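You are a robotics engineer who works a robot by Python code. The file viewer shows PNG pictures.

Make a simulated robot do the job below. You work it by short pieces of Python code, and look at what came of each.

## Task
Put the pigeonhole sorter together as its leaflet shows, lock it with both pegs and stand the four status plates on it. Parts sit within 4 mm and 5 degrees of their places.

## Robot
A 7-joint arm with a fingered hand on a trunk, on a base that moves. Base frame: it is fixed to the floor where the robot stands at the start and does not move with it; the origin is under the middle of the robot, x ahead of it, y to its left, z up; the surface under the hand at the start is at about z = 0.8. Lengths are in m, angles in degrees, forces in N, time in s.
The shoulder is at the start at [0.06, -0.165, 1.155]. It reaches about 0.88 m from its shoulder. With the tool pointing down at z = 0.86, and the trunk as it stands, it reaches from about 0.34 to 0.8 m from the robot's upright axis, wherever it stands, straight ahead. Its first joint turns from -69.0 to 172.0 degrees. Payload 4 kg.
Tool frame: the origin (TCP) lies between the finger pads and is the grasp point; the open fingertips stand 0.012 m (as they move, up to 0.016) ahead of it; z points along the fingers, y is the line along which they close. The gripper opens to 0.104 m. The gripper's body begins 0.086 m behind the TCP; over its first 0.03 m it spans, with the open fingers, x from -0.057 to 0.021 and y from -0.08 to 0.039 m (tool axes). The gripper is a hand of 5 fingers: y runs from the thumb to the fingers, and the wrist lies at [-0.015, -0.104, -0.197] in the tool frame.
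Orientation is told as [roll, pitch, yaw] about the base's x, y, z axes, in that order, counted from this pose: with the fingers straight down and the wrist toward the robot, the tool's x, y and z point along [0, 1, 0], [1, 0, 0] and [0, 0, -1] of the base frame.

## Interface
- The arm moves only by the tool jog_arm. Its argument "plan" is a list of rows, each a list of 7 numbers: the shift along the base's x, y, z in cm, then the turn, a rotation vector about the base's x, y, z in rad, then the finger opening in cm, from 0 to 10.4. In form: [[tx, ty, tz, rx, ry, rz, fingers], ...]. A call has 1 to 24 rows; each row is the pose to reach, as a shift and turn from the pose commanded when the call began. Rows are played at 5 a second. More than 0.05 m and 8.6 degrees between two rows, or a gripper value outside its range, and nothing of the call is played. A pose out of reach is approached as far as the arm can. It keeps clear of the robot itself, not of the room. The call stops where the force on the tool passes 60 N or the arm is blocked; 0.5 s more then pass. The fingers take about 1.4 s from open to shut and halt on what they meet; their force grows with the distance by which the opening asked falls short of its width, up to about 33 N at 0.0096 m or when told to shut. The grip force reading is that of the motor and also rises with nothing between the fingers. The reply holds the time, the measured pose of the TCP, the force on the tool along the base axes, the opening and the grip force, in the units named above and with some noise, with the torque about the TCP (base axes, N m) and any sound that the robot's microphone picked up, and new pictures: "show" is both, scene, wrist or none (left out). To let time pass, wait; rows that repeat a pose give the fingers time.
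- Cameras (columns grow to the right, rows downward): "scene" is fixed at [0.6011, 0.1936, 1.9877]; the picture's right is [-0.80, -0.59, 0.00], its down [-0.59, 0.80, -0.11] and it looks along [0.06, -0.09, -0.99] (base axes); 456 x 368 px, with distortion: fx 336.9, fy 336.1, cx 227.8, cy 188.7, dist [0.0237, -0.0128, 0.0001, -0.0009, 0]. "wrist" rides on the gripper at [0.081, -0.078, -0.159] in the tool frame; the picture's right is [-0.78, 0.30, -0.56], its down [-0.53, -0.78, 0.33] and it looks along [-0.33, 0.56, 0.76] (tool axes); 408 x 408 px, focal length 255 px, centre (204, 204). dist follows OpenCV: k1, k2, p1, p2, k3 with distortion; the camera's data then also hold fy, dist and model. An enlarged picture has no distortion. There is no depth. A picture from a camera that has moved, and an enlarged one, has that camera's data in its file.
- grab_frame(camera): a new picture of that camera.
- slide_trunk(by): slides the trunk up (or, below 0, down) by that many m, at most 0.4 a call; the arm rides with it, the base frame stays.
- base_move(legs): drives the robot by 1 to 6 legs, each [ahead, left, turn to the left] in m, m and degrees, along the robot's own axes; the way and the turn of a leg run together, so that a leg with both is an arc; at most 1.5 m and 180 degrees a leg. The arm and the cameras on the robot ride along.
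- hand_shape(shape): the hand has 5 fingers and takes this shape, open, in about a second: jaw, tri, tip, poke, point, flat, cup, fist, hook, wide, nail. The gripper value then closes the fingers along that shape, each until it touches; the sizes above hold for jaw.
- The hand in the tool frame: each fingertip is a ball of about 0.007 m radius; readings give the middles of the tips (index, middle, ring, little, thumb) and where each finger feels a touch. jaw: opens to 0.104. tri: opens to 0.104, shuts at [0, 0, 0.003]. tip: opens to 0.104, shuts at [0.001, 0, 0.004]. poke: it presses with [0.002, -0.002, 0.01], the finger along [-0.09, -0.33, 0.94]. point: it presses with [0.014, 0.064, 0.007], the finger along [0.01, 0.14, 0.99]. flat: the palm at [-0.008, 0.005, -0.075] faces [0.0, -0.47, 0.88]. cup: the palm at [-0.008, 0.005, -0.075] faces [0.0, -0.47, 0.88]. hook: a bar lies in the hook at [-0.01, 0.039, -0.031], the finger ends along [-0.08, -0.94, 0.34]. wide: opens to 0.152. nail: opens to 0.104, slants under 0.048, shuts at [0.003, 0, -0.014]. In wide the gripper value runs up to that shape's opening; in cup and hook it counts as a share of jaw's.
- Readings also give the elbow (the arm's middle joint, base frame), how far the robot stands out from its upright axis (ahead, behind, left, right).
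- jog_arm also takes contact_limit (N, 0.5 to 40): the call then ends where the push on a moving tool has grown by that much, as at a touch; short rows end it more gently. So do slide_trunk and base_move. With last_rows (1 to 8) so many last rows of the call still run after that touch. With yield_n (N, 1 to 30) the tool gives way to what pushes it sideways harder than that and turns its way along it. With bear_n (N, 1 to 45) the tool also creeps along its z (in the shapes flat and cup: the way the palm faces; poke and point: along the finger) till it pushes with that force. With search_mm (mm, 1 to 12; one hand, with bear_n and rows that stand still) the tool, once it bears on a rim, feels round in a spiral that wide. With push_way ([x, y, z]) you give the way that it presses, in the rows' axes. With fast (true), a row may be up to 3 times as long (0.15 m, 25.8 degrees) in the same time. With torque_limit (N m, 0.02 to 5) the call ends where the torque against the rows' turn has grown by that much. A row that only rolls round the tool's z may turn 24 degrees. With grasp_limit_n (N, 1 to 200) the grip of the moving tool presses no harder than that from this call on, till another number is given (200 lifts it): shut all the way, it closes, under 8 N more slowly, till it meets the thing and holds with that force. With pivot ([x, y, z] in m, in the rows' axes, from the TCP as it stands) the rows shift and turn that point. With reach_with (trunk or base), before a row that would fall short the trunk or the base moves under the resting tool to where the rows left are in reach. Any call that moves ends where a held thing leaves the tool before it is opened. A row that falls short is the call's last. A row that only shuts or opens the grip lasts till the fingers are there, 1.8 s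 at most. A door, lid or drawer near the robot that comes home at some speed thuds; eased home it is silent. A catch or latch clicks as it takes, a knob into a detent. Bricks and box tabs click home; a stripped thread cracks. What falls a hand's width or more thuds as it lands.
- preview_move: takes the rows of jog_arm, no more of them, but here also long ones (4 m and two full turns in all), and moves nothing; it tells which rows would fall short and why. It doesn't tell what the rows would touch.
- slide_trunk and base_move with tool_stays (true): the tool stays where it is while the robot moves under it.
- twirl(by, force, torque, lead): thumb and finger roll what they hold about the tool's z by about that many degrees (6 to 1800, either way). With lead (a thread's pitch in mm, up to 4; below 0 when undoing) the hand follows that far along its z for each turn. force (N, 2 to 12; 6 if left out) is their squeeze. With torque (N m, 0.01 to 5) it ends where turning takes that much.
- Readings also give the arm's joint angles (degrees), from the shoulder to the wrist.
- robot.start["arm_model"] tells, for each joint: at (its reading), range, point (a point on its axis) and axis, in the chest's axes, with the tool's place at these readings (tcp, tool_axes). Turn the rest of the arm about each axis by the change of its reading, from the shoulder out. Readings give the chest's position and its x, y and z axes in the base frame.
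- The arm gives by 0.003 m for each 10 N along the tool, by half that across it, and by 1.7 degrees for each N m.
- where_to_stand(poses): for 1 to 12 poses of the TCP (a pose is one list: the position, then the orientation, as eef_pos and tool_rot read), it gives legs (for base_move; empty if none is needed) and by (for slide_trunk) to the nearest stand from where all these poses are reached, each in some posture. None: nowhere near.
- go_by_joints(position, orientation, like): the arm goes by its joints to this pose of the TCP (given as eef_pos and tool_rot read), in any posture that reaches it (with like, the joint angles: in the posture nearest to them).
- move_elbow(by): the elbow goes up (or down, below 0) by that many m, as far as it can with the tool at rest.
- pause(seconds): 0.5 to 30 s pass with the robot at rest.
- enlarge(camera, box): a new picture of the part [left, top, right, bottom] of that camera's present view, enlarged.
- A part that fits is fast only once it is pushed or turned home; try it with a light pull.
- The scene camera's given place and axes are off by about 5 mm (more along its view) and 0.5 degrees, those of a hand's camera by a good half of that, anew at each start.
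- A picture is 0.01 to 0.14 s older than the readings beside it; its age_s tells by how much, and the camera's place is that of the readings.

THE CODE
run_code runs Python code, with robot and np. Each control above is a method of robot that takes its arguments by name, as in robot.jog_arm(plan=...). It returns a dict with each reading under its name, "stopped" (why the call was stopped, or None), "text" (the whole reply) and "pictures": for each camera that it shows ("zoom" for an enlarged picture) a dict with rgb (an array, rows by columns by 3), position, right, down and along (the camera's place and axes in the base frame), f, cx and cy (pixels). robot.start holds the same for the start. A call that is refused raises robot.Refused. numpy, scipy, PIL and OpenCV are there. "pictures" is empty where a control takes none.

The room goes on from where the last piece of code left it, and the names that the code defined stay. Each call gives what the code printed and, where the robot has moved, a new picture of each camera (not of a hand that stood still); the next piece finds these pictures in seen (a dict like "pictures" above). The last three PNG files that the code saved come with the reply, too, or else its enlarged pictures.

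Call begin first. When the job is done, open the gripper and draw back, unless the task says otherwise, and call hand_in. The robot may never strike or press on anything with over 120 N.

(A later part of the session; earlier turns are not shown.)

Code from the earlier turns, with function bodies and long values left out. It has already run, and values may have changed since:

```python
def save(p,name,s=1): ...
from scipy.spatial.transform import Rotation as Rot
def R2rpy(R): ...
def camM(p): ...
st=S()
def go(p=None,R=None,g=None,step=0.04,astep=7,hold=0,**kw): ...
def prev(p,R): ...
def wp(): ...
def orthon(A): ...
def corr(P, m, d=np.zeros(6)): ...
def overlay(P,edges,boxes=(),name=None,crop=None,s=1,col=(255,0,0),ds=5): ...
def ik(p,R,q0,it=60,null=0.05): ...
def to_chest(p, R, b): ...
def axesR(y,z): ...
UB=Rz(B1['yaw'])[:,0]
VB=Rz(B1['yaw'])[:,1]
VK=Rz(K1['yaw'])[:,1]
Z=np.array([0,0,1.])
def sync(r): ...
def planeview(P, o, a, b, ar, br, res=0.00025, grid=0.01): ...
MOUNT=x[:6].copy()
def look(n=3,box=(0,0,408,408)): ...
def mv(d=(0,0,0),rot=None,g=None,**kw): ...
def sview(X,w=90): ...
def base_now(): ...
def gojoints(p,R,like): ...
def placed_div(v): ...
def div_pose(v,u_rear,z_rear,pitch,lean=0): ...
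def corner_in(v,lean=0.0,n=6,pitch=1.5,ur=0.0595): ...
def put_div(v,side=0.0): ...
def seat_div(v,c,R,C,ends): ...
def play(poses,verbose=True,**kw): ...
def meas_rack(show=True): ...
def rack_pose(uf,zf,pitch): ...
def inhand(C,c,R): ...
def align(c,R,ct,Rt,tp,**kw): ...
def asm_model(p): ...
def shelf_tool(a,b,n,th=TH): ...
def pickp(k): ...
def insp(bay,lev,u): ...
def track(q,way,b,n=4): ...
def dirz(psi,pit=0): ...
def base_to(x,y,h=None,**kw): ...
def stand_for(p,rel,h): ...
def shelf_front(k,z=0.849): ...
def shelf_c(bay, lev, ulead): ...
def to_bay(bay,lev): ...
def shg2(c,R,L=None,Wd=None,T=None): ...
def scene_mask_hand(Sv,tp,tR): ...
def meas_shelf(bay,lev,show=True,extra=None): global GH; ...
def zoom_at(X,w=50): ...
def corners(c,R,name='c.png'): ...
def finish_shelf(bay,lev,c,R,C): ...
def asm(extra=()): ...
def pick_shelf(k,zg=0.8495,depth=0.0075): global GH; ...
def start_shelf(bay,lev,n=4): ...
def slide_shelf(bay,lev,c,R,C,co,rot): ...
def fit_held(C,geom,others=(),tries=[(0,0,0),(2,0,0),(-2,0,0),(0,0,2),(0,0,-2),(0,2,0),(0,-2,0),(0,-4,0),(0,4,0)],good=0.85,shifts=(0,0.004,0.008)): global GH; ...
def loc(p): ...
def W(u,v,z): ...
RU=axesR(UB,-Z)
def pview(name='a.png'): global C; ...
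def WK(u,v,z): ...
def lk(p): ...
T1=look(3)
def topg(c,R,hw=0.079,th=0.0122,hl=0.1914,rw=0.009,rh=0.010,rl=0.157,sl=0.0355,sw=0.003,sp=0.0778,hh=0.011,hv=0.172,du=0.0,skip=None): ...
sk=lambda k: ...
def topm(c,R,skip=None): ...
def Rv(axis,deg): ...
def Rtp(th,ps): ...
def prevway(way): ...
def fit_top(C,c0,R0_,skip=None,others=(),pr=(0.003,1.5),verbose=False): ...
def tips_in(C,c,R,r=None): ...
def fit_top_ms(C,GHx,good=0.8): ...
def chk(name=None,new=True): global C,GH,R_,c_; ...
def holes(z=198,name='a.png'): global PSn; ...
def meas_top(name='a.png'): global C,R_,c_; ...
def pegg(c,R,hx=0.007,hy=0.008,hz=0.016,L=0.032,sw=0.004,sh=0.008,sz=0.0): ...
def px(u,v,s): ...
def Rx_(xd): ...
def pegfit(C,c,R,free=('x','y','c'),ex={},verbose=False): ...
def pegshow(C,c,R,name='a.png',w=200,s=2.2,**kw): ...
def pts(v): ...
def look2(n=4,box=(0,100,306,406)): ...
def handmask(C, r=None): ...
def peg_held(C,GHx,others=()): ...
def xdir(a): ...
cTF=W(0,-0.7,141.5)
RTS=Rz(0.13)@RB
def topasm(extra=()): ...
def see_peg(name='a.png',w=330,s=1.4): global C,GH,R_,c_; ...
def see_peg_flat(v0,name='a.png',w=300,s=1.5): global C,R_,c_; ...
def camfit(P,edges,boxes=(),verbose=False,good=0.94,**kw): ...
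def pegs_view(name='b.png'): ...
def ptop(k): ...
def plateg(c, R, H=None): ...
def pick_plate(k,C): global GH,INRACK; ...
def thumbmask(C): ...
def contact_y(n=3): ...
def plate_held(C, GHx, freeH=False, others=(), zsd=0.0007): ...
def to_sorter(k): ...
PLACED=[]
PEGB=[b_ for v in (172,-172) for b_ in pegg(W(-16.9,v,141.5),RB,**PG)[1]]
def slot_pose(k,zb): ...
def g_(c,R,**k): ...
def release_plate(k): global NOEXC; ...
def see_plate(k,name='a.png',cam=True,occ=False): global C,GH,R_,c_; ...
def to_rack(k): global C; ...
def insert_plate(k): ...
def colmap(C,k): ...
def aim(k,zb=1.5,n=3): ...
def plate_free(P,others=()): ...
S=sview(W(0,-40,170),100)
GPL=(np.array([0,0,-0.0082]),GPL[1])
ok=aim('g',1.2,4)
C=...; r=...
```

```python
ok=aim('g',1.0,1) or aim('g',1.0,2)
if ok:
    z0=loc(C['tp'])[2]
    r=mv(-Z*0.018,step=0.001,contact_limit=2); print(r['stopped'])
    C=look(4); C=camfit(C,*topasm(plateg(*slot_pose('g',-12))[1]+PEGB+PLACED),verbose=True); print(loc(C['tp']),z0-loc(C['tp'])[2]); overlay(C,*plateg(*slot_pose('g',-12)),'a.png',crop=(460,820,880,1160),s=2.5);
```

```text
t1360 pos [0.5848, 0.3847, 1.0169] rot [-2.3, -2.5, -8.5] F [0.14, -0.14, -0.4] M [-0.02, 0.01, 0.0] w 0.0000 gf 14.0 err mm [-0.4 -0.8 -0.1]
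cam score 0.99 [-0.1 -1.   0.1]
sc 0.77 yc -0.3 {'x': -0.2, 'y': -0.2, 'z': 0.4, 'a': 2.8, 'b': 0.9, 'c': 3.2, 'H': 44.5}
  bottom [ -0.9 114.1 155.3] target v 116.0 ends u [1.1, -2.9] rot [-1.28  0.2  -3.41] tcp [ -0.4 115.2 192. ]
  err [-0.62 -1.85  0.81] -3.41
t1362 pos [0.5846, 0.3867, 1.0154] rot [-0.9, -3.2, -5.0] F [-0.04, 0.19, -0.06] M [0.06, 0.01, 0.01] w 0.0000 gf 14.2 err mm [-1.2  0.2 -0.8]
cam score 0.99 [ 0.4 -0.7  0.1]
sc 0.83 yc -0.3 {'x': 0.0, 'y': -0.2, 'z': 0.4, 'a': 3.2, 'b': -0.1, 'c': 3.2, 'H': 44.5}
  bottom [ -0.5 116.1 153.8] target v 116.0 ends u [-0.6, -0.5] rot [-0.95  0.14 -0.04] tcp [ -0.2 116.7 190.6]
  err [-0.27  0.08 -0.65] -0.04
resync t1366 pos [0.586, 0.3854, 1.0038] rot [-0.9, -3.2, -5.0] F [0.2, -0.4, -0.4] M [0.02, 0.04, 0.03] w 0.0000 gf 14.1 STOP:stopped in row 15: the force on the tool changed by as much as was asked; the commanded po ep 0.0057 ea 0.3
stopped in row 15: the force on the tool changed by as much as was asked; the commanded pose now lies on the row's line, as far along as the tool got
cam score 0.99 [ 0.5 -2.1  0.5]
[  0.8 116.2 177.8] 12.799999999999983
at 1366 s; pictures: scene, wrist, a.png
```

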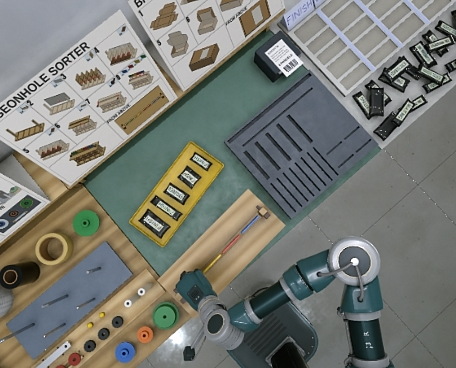

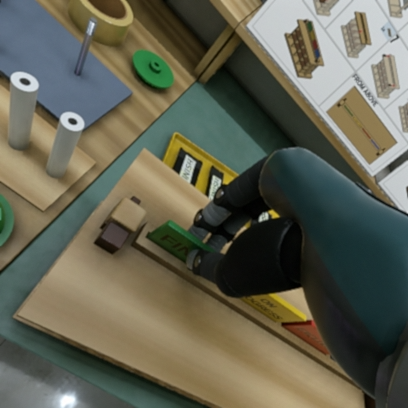

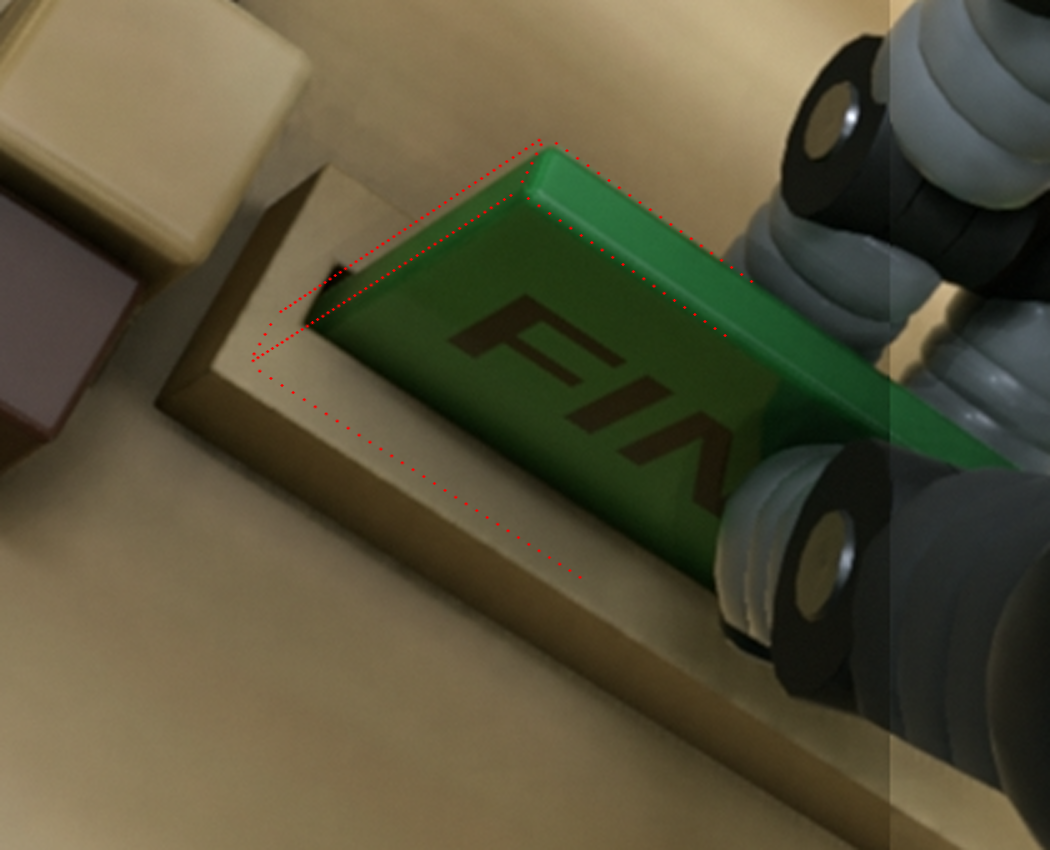

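```python
release_plate('g')
r=go(W(-130,-30,280),RU)
r=go(W(-150,-260,280),RU)
S=sview(W(0,0,170),150); a=planeview(S,W(0,0,186),-VB,-UB,(-0.21,0.21),(-0.1,0.1),res=0.0003,grid=0.02); save(a,'a.png')
print(st.last['joint angles'])
```

```text
t1366 pos [0.5849, 0.387, 1.0046] rot [-0.9, -3.2, -5.0] F [1.8, 0.4, -0.3] M [0.03, -0.04, -0.04] w 0.0000 gf 13.9 err mm [-0.6  1.5  0.3]
t1368 pos [0.5847, 0.387, 1.0048] rot [-0.9, -3.2, -4.9] F [0.24, 0.07, -0.05] M [-0.03, 0.02, 0.04] w 0.0201 gf 0.0 err mm [-0.8  1.5  0.5]
t1369 pos [0.5849, 0.3861, 1.0296] rot [-0.9, -3.2, -4.9] F [-1.1, -0.9, 0.0] M [0.05, 0.06, 0.0] w 0.0201 gf 0.0 err mm [-0.6  0.6  0.3]
t1370 pos [0.5848, 0.3857, 1.0734] rot [0.0, -0.1, -8.3] F [0.3, -0.3, -0.6] M [0.01, 0.03, -0.03] w 0.0201 gf 0.1 err mm [-0.7  0.2 -0.9]
resync t1372 pos [0.4635, 0.2811, 1.0979] rot [0.0, -0.1, -8.3] F [0.6, 1.0, 0.2] M [0.01, 0.02, 0.02] w 0.0200 gf 0.0 | out of reach, approached as far as the arm can: row 5 (row 5: joint 4 at its end (1 is at the shoulder); short by 0.037 m and 0.0 degrees) ep 0.0368 ea 0.2
t1374 pos [0.3799, 0.0359, 1.1068] rot [-0.1, -0.1, -8.1] F [-0.2, 0.0, -0.3] M [0.01, 0.04, 0.0] w 0.0200 gf 0.1 err mm [-1.8  1.5  0.2]
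[103.6, 112.6, -94.8, 123.9, -96.5, 62.7, -169.7]
at 1374 s; pictures: scene, wrist, a.png
```

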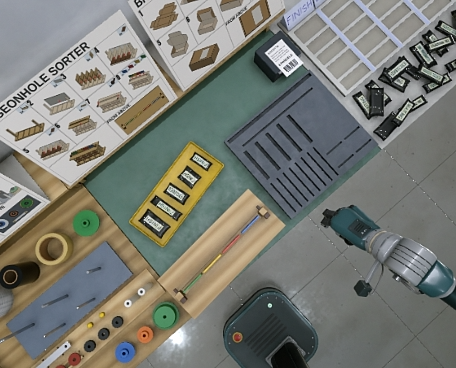

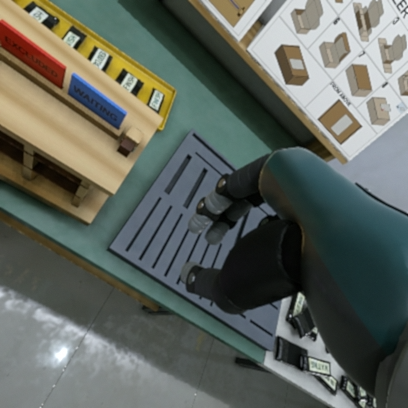

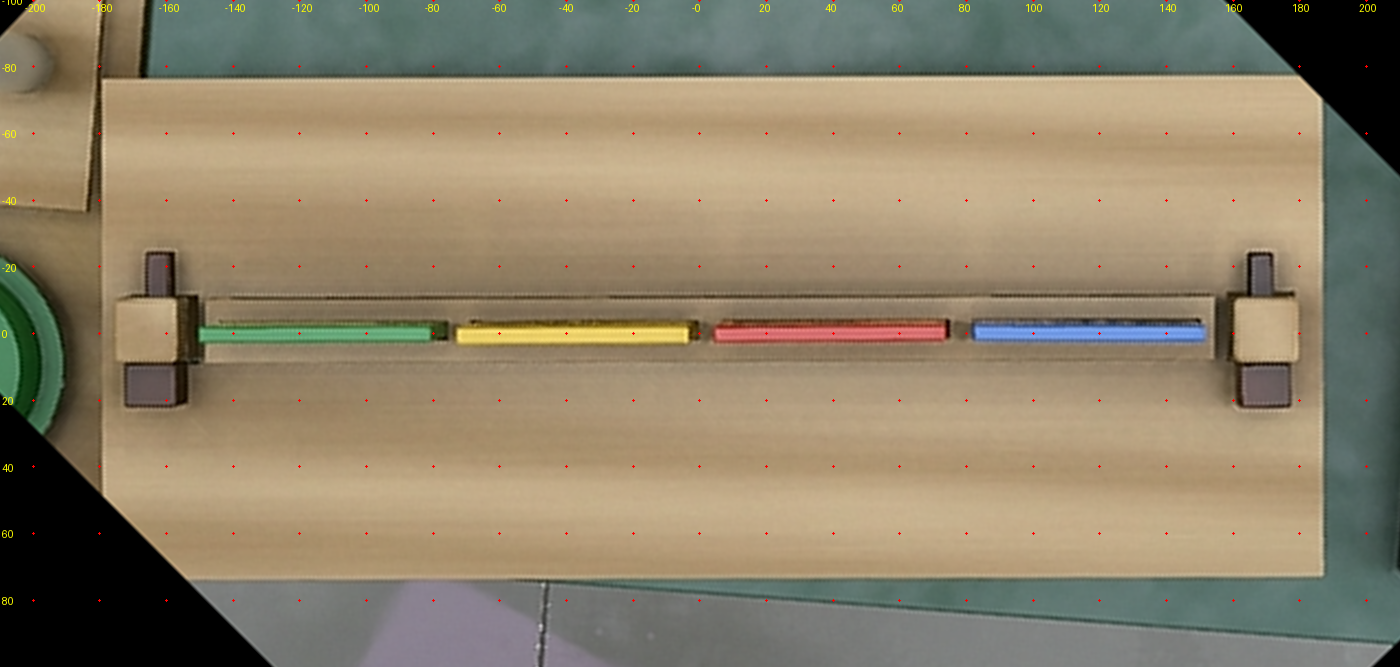

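```python
r=base_to(0.10,0.93,-10)
r=base_to(0.10,0.93,-34)
p0=W(-220,0,280); RF=axesR(-Z,UB)
q,e_=ik(*to_chest(p0,RF,base_now()),np.array([23,37,27,90,73,-99,128.]),it=40); print(q.round(0),e_,loc(st.p))
q2,e2=ik(*to_chest(p0,RF,base_now()),np.array([42,43,-57,69,-127,23,9.]),it=40); print(q2.round(0),e2)
```

```text
t1377 pos [0.3906, 0.4422, 1.107] rot [-0.3, -0.1, -8.1] F [0.4, -0.3, -0.2] M [0.0, 0.01, 0.0] w 0.0200 gf 0.1 [0.1035, 0.9318, -10.3] [103.6, 112.5, -94.9, 124.0, -96.8, 62.7, -169.5] [0.1033, 0.9265, 1.2828]
t1378 pos [0.1679, 0.3684, 1.1057] rot [-0.3, -0.1, -32.1] F [0.5, -0.1, -0.2] M [0.0, 0.01, -0.01] w 0.0200 gf 0.2 [0.1048, 0.9317, -34.1] [103.6, 112.5, -94.9, 124.0, -96.7, 62.6, -169.5] [0.101, 0.9259, 1.2821]
[ 12.  34.  29. 106.  63. -87. 149.] 4.3872972383483645e-16 [-409.8   39.1  281. ]
[ 37.  93. -51. 106. -69.  25. -28.] 1.5648440010915856e-15
at 1378 s; pictures: scene, wrist
```

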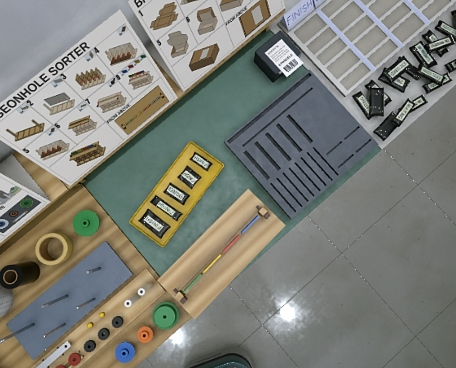

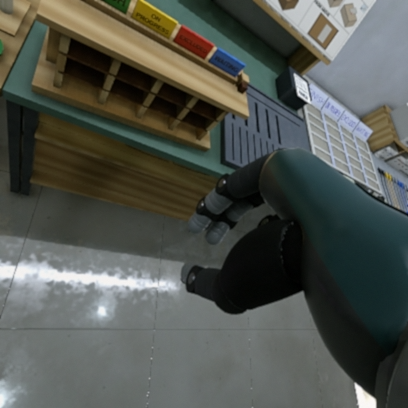

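```python
camT=np.array([0.081,-0.078,-0.159]); axT=np.array([-0.33,0.56,0.76]); axT/=np.linalg.norm(axT)
def lookpose(cpos,tgt,R0_=None):
    R0_=st.R if R0_ is None else R0_; a=R0_@axT; d=(tgt-cpos)/np.linalg.norm(tgt-cpos); w=np.cross(a,d); ang=np.arctan2(np.linalg.norm(w),a@d)
    R=Rot.from_rotvec(w/np.linalg.norm(w)*ang).as_matrix()@R0_; return cpos-R@camT,R
p,R=lookpose(W(-440,40,135),W(0,-90,-20)); print(loc(p),R2rpy(R),prev(p,R))
p,R=lookpose(W(-400,0,135),W(0,-120,-30)); print(loc(p),R2rpy(R),prev(p,R))
```

```text
[-281.4  -27.7   44.5] [  5.3384 -35.2341  -9.1364] would fall short: row 1 (row 1: joint 7 at its end (1 is at the shoulder); short by 0.248 m and 39.0 degrees; another posture of the arm reaches the last pose; with reach_with the robot looks for a place from which the rows are in reach)
fingertips at the last pose, as now bent (base frame): [[0.303, 0.29, 0.878], [0.301, 0.272, 0.877], [0.246, 0.259, 0.909], [0.239, 0.249, 0.913], [0.273, 0.285, 0.858]]
[-246.2  -66.7   35.8] [  6.8137 -32.5703 -10.3741] would fall short: row 1 (row 1: joint 7 at its end (1 is at the shoulder); short by 0.279 m and 37.0 degrees; another posture of the arm reaches the last pose; with reach_with the robot looks for a place from which the rows are in reach)
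fingertips at the last pose, as now bent (base frame): [[0.333, 0.246, 0.869], [0.33, 0.228, 0.867], [0.276, 0.215, 0.902], [0.27, 0.204, 0.905], [0.302, 0.242, 0.85]]
at 1378 s; pictures: scene, wrist
```

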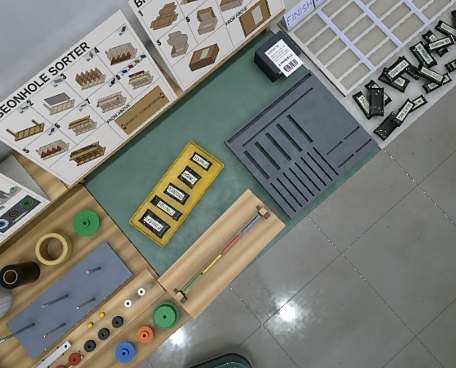

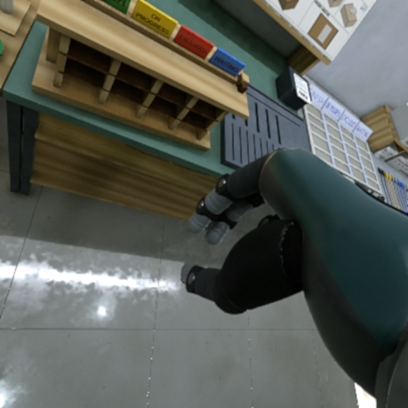

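```python
p0=W(-300,20,280)
q,e_=ik(*to_chest(p0,RF,base_now()),np.array([12,34,29,106,63,-87,149.]),it=40); print(q.round(0),e_)
q2,e2=ik(*to_chest(p0,RF,base_now()),np.array([37,93,-51,106,-69,25,-28.]),it=40); print(q2.round(0),e2)
r=gojoints(p0,RF,q)
RF2=Rv(VB,-12)@RF
print(prev(W(-240,60,60),RF2).split('\n')[0])
r=go(W(-240,60,150),RF); r=go(W(-240,70,50),RF2,hold=2); print(r['joint angles'])
C=look(4); save(np.ascontiguousarray(C['rgb'][::-1,::-1]),'a.png',0.75)
```

```text
[ -9.  41.  40. 115.  77. -81. 150.] 2.3292206374858086e-16
[ 43. 108. -68. 115. -41.  18. -55.] 4.723483861703956e-16
t1386 pos [0.2743, 0.3324, 1.1075] rot [21.1, 90.0, -167.2] F [0.0, -0.3, 0.4] M [-0.02, 0.0, -0.03] w 0.0200 gf 0.1 [0.1048, 0.9316, -34.1] [119.6, 111.0, -123.7, 115.5, 101.0, -39.9, 150.8] [0.1008, 0.9262, 1.2839]
would fall short: row 1 (row 1: joint 3 at its end (1 is at the shoulder); short by 0.124 m and 7.0 degrees; another posture of the arm reaches the last pose; with reach_with the robot looks for a place from which the rows are in reach)
t1390 pos [0.3371, 0.3623, 0.9759] rot [-61.8, 89.8, 109.9] F [-0.2, -0.3, 0.0] M [0.02, 0.0, 0.02] w 0.0200 gf 0.0 err mm [-2.7 -1.9 -0.7]
t1391 pos [0.3395, 0.373, 0.8758] rot [-178.4, 78.2, -7.0] F [0.55, -0.35, -0.54] M [0.02, 0.04, -0.01] w 0.0200 gf 0.0 err mm [-1.8 -1.1 -0.8]
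[70.7, 75.5, -128.5, 97.8, 86.2, 30.5, 169.9]
at 1391 s; pictures: scene, wrist, a.png
```

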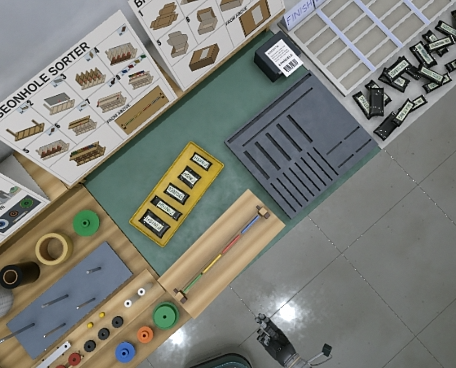

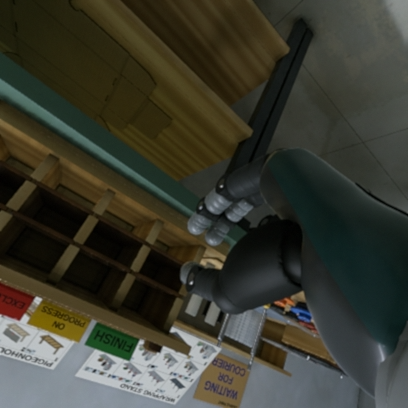

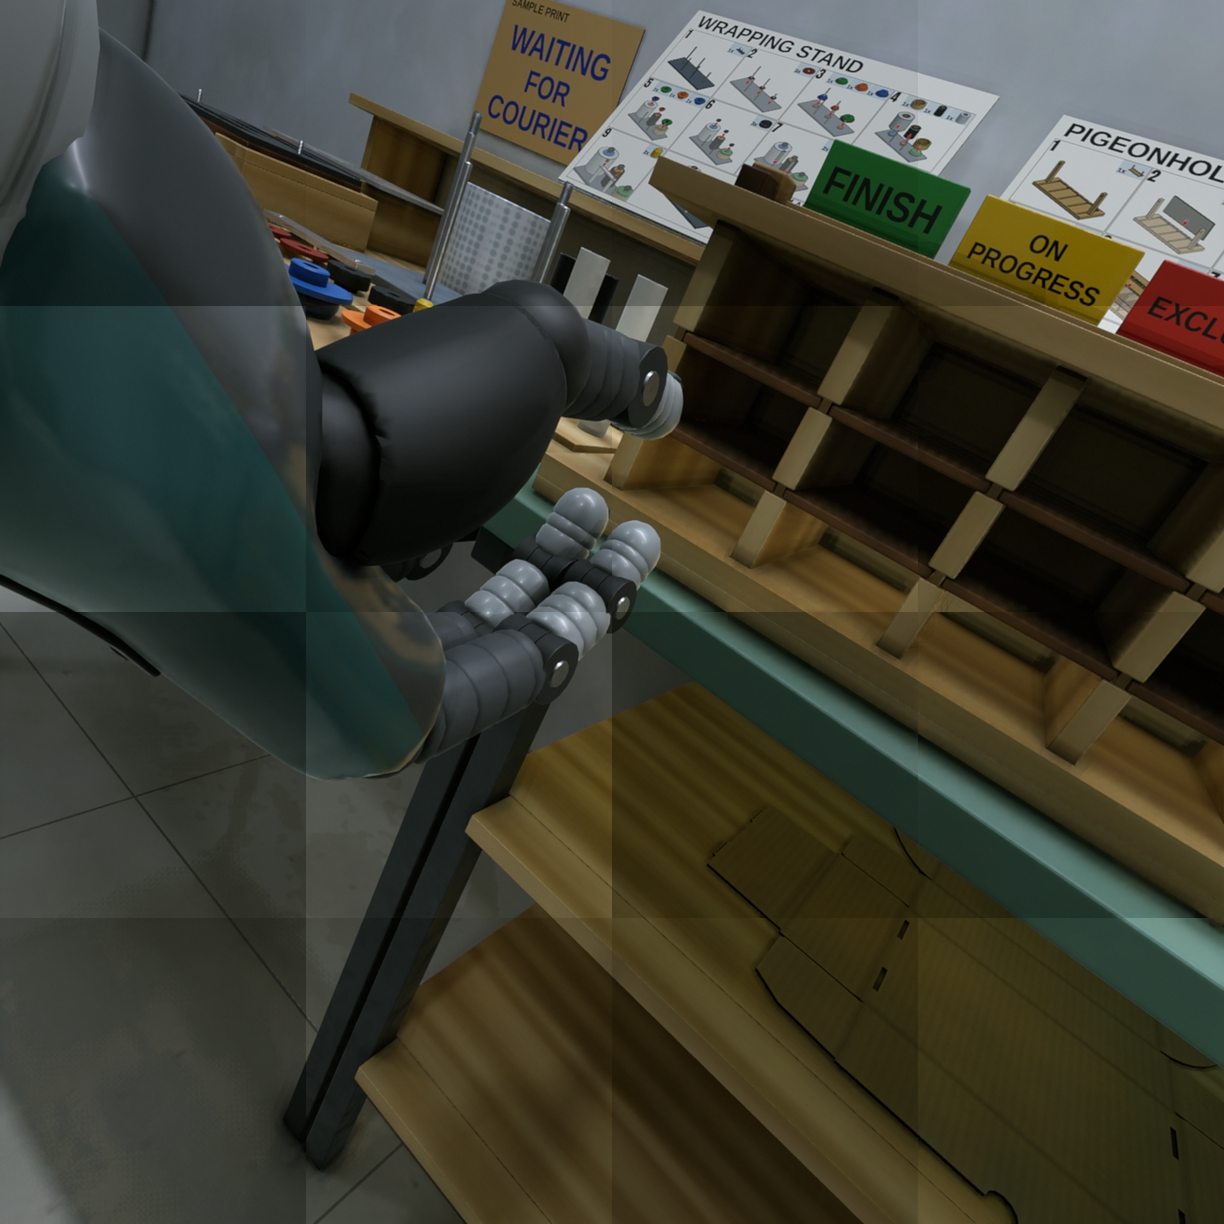

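```python
CL=C
bx,by,bh=st.last['robot x, y, heading']; d=-VK*0.15
r=base_to(bx+d[0],by+d[1])
CR=look(4); save(np.ascontiguousarray(CR['rgb'][::-1,::-1]),'a.png',0.75)
def fullasm(shelves=False):
    e_,b_=asm(); e2,b2=topm(cTF,RTS); return e_+e2,[x for x in b_]+b2+PLACED+PEGB
ims=[]
for P in (CL,CR):
    P2=camfit(P,*fullasm(),verbose=True); print(loc(P2['position']))
    a=planeview(P2,W(-62,0,0),-VB,-Z,(-0.2,0.2),(-0.15,0.025),res=0.0003,grid=0.01); ims.append(np.clip(255*(a/255.)**0.7,0,255).astype(np.uint8))
    if P is CL: CL2=P2
    else: CR2=P2
save(np.vstack(ims),'b.png')
```

```text
t1393 pos [0.3057, 0.2276, 0.8751] rot [-178.4, 78.3, -7.0] F [-0.3, 0.1, -0.4] M [0.03, 0.04, -0.04] w 0.0200 gf 0.0 [0.0744, 0.7834, -34.2] [70.8, 75.4, -128.5, 97.8, 86.2, 30.3, 169.9] [0.0696, 0.7806, 1.2504]
cam score 0.90 [ 3.2 -0.9  1.5]
[-406.5   -9.2   96.1]
cam score 0.93 [2.8 0.  1.2]
[-418.1 -157.4   96.2]
at 1393 s; pictures: scene, wrist, a.png, b.png
```

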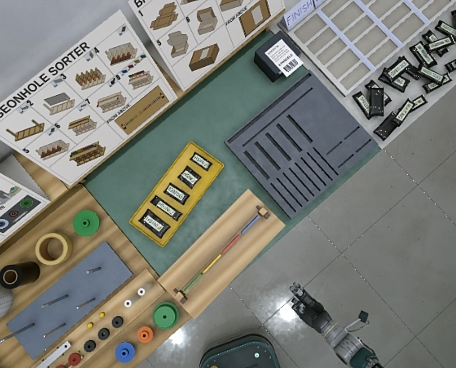

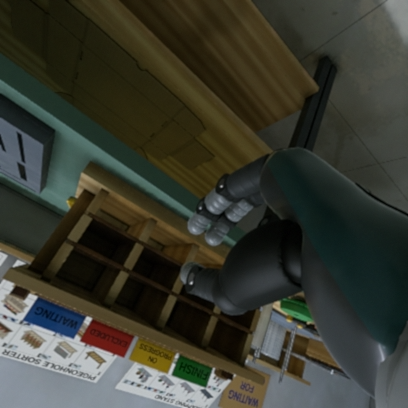

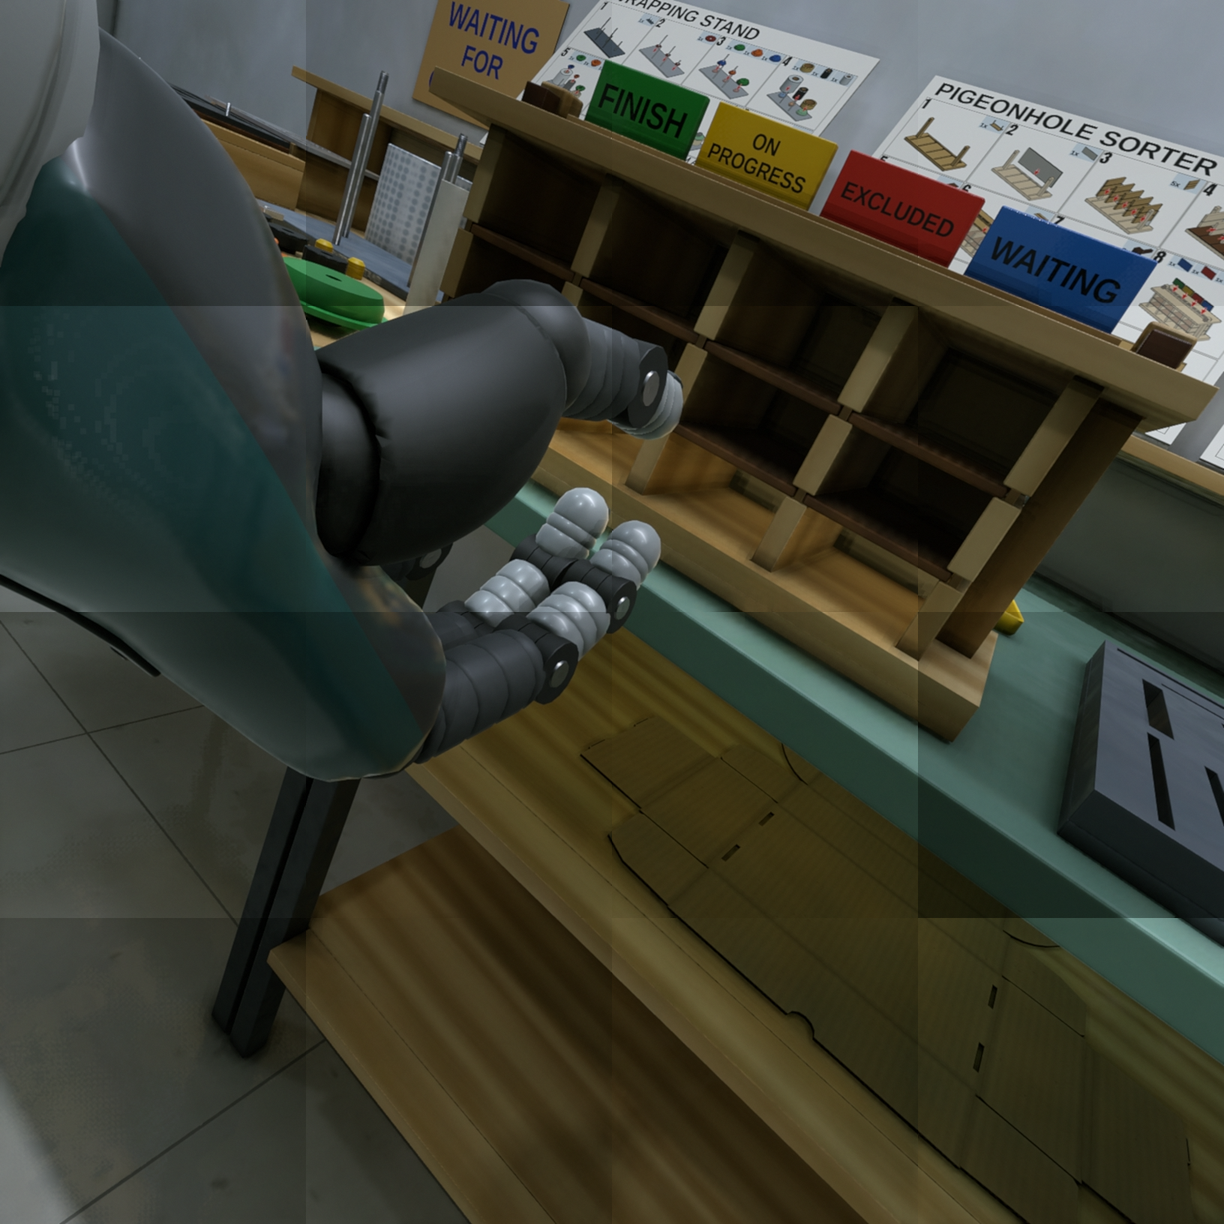

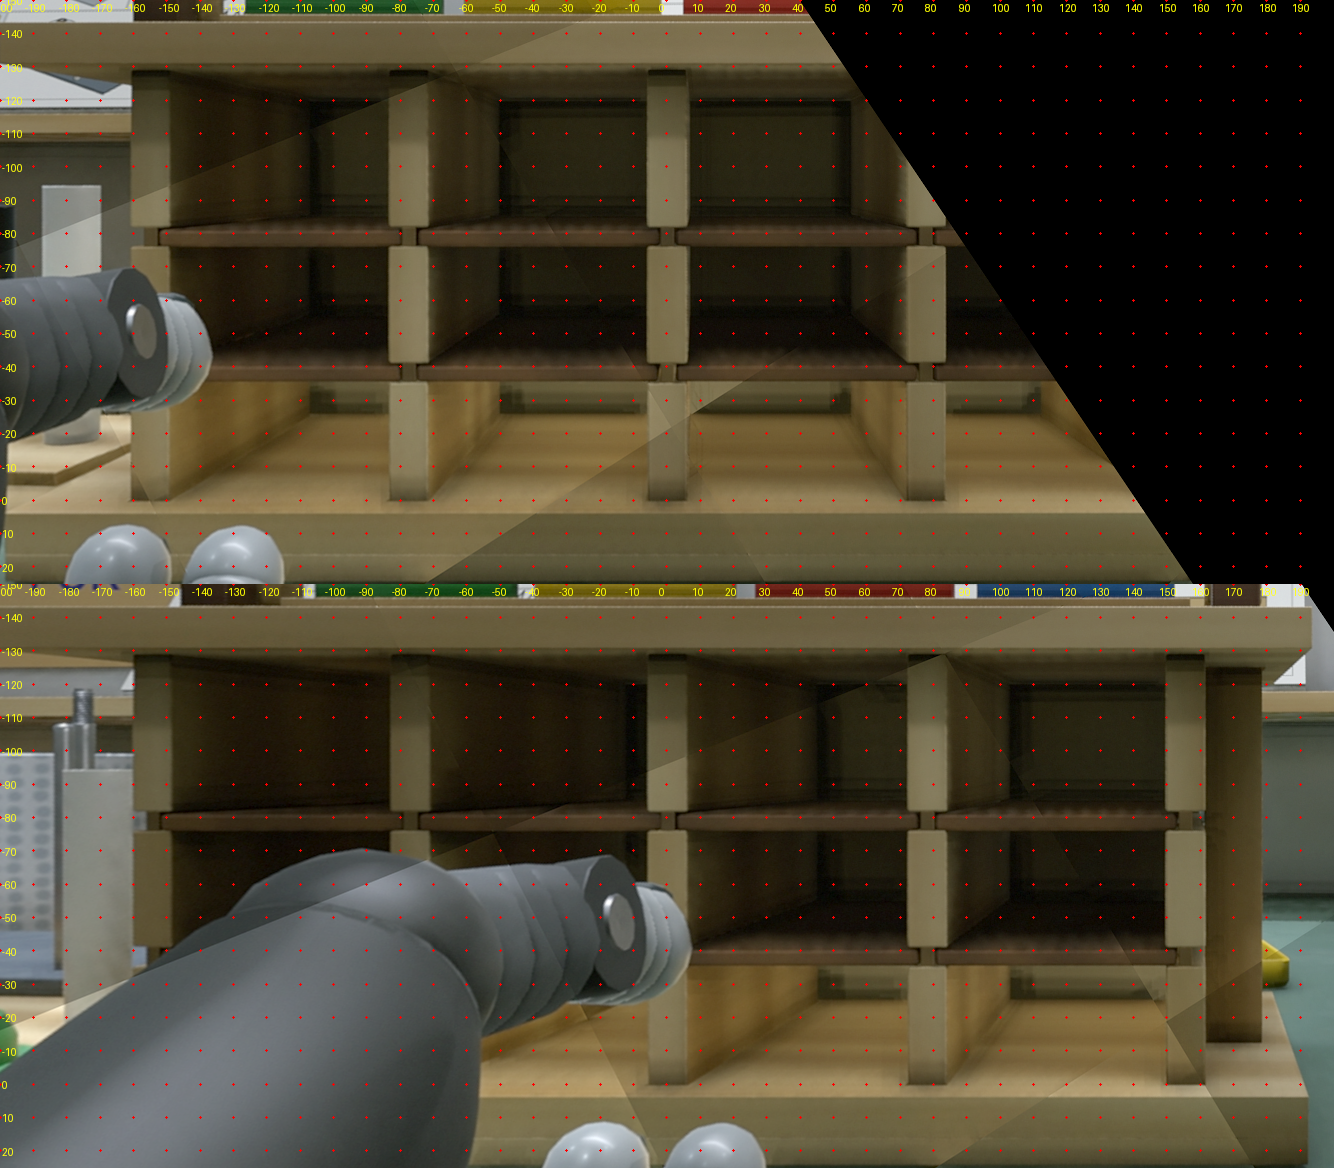

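```python
p=W(-200,-60,190); R=Rv(VB,8)@RF
print(prev(p,R).split('\n')[0])
r=go(p,R,hold=2); print(r['joint angles'])
C=look(4); C=camfit(C,*fullasm(),verbose=True); print(loc(C['position']))
ims=[]
for z in (81.3,40.7):
    a=planeview(C,W(0,0,z),-VB,-UB,(-0.18,0.18),(0.04,0.075),res=0.00025,grid=0.005); ims.append(np.clip(255*(a/255.)**0.65,0,255).astype(np.uint8))
save(np.vstack(ims),'b.png'); save(np.ascontiguousarray(C['rgb'][::-1,::-1]),'a.png',0.75)
```

```text
would fall short: row 1 (row 1: joint 3, 5 at its end (1 is at the shoulder); short by 0.065 m and 9.0 degrees; another posture of the arm reaches the last pose; with reach_with the robot looks for a place from which the rows are in reach)
resync t1395 pos [0.3379, 0.235, 0.9541] rot [-168.3, 89.3, 3.0] F [-0.7, -0.7, 0.1] M [0.03, 0.02, 0.0] w 0.0200 gf 0.0 | out of reach, approached as far as the arm can: row 3 (row 3: joint 3, 5 at its end (1 is at the shoulder); short by 0.027 m and 4.0 degrees) ep 0.0671 ea 8.7
[104.1, 81.2, -143.2, 111.8, 164.1, 7.2, 96.6]
Traceback (most recent call last):
  File "code192", line 4, in <module>
    C=look(4); C=camfit(C,*fullasm(),verbose=True); print(loc(C['position']))
  File "code24", line 10, in look
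    P=mosaic(n,box); tp,tR=tool_from_cam(P); C=corr(P,MOUNT); C['tp'],C['tR']=tp,tR; C['n']=n; C['box']=box
                           ~~~~~~~~~~~~~^^^
  File "code19", line 5, in tool_from_cam
    R=orthon(camM(P)).T@CR; return np.array(P['position'])-R@CT,R
      ~~~~~~~~~~~~~~~~~^~~
ValueError: matmul: Input operand 1 does not have enough dimensions (has 0, gufunc core with signature (n?,k),(k,m?)->(n?,m?) requires 1)
at 1395 s; pictures: scene, wrist, 4192_zoom.png, 4193_zoom.png, 4194_zoom.png
```

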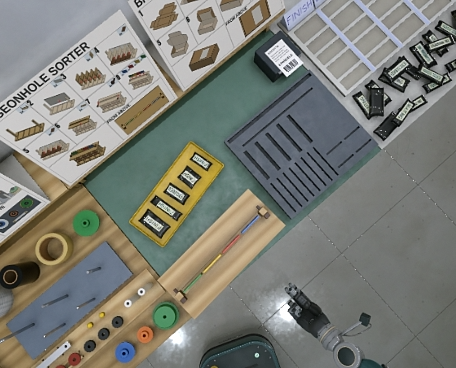

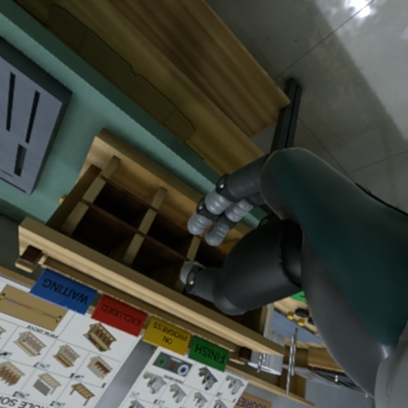

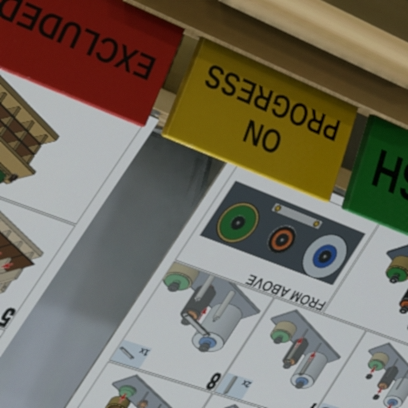

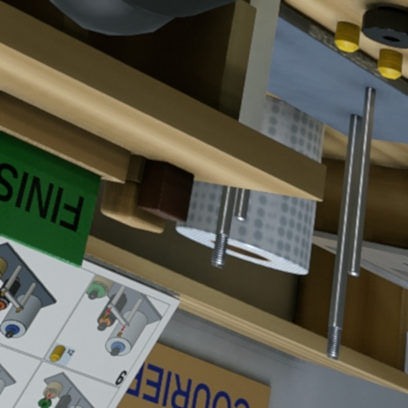

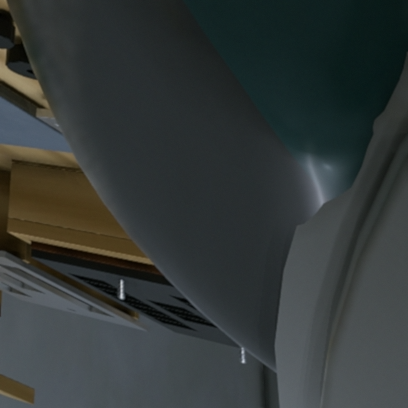

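```python
CRpic=CR
P=wp(); M=camM(corr(P,MOUNT))@orthon(camM(P)).T
CR=orthon(M.T@camM(T1)@T1['tR']); print(CR.round(3))
sync(robot.pause(seconds=0.5))
C=look(4); C=camfit(C,*fullasm(),verbose=True); print(loc(C['position']))
ims=[]
for z in (81.3,40.7):
    a=planeview(C,W(0,0,z),-VB,-UB,(-0.02,0.18),(0.04,0.085),res=0.00014,grid=0.005); ims.append(np.clip(255*(a/255.)**0.65,0,255).astype(np.uint8))
save(np.vstack(ims),'b.png'); save(np.ascontiguousarray(C['rgb'][::-1,::-1]),'a.png',0.75)
```

```text
[[-0.776  0.296 -0.557]
 [-0.535 -0.777  0.333]
 [-0.334  0.556  0.761]]
t1396 pos [0.3379, 0.2349, 0.9541] rot [-167.6, 89.3, 3.7] F [-0.11, -0.03, -0.31] M [0.02, 0.02, 0.0] w 0.0200 gf 0.1 [0.0743, 0.783, -34.2] [104.1, 81.2, -143.1, 111.8, 164.1, 7.2, 96.7] [0.0684, 0.7809, 1.254]
cam score 0.98 [ 2.2 -0.3  1.2]
[-376.3 -145.6  206.1]
at 1396 s; pictures: scene, wrist, b.png, a.png
```

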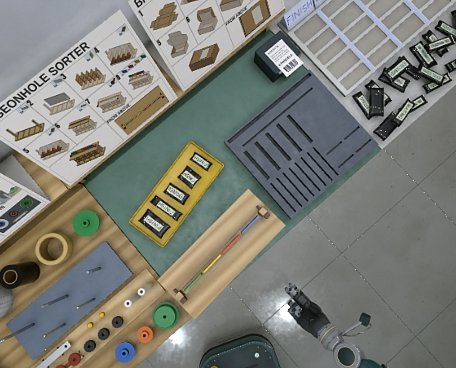

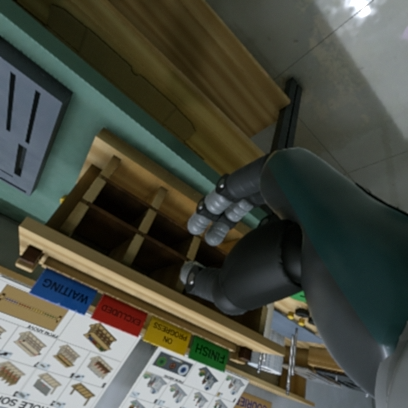

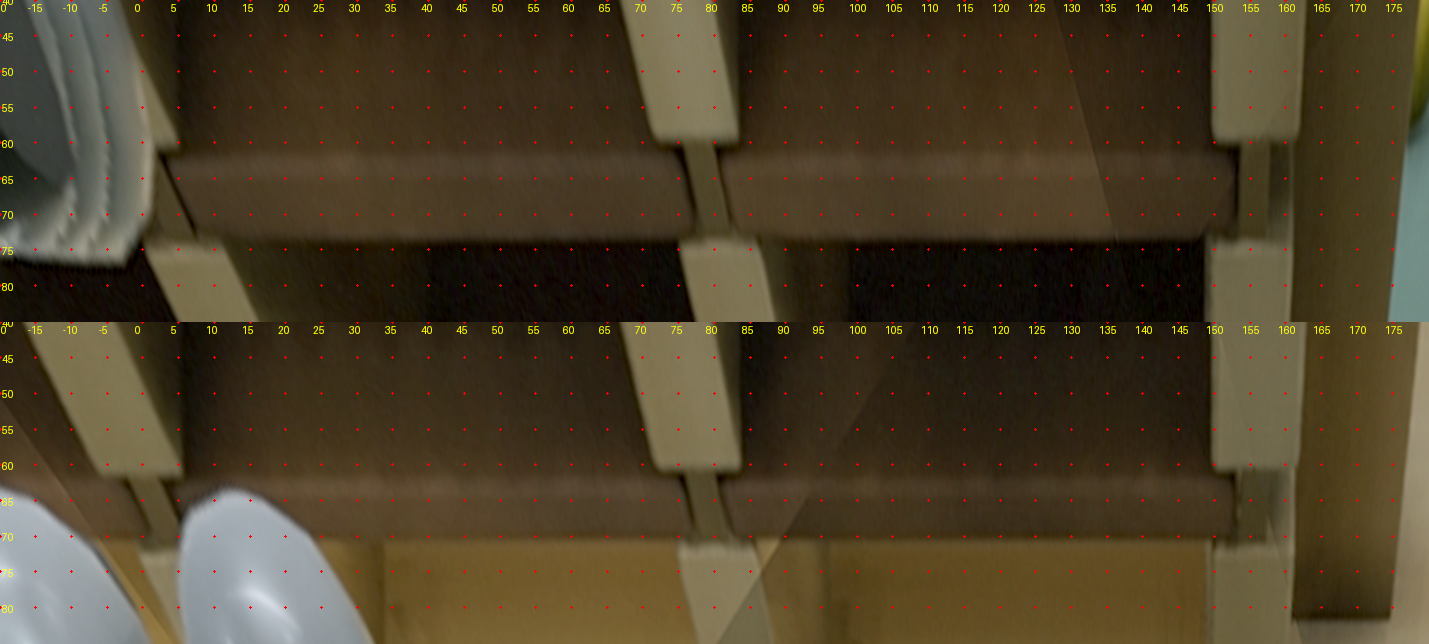

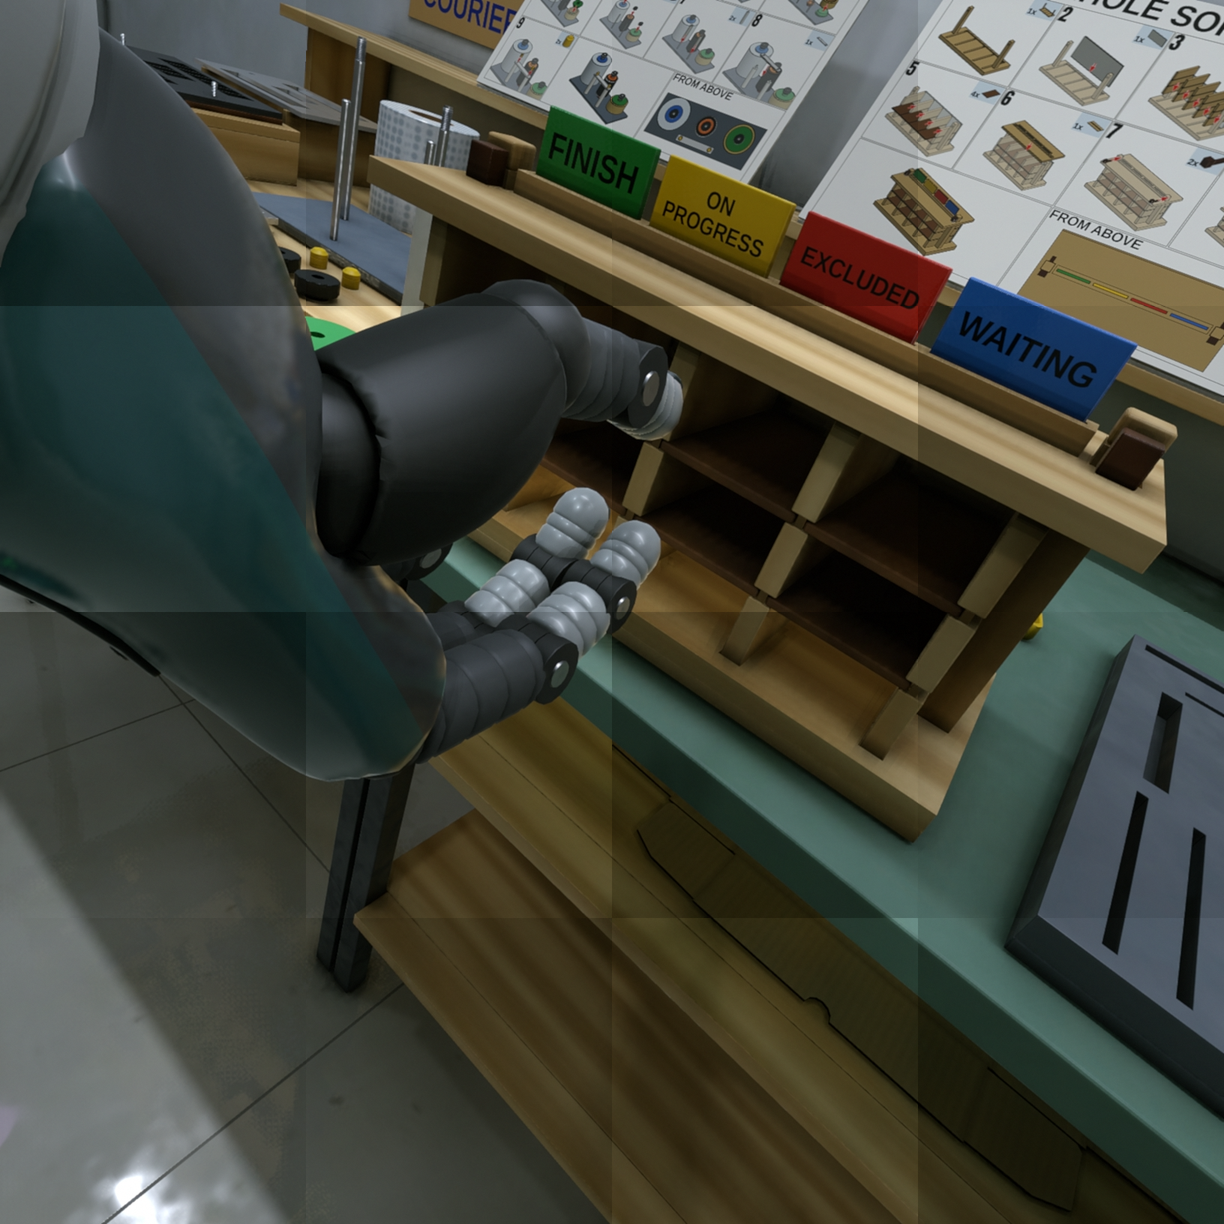

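```python
r=robot.slide_trunk(by=0.08); sync(r)
r=base_to(0.03,0.12)
r=base_to(0.03,0.12,12)
print(loc(st.p))
C=look(4); C=camfit(C,*fullasm(),verbose=True); print(loc(C['position']))
a=planeview(C,W(0,-161.3,0),UB,-Z,(-0.09,0.1),(-0.195,0.025),res=0.0002,grid=0.01); save(np.clip(255*(a/255.)**0.7,0,255).astype(np.uint8),'b.png')
save(np.ascontiguousarray(C['rgb'][::-1,::-1]),'a.png',0.75)
```

```text
t1397 pos [0.3382, 0.2324, 1.0346] rot [-167.1, 89.3, 4.1] F [0.2, -0.3, 0.3] M [-0.02, 0.03, 0.0] w 0.0200 gf 0.0 [0.0743, 0.783, -34.2] [109.6, 81.3, -148.2, 112.5, 165.2, 7.1, 96.0] [0.0692, 0.7805, 1.3278]
t1402 pos [0.2968, -0.4243, 1.0345] rot [-172.0, 89.3, -0.4] F [-0.4, -0.1, 0.5] M [0.01, 0.01, 0.0] w 0.0200 gf 0.0 [0.0235, 0.1241, -34.0] [109.8, 81.2, -148.4, 112.6, 165.3, 7.3, 96.0] [0.023, 0.1207, 1.3292]
t1404 pos [0.6056, -0.0704, 1.0325] rot [-168.4, 89.2, 48.2] F [0.3, 0.0, -0.4] M [-0.03, 0.01, -0.01] w 0.0200 gf 0.1 [0.0241, 0.1265, 11.1] [109.8, 81.3, -148.4, 112.6, 165.3, 7.2, 96.0] [0.0283, 0.1211, 1.3277]
[  87.  -329.6  208.4]
cam score 1.00 [-0.9 -0.1  0.8]
[  31.6 -496.5  285.4]
at 1404 s; pictures: scene, wrist, b.png, a.png
```

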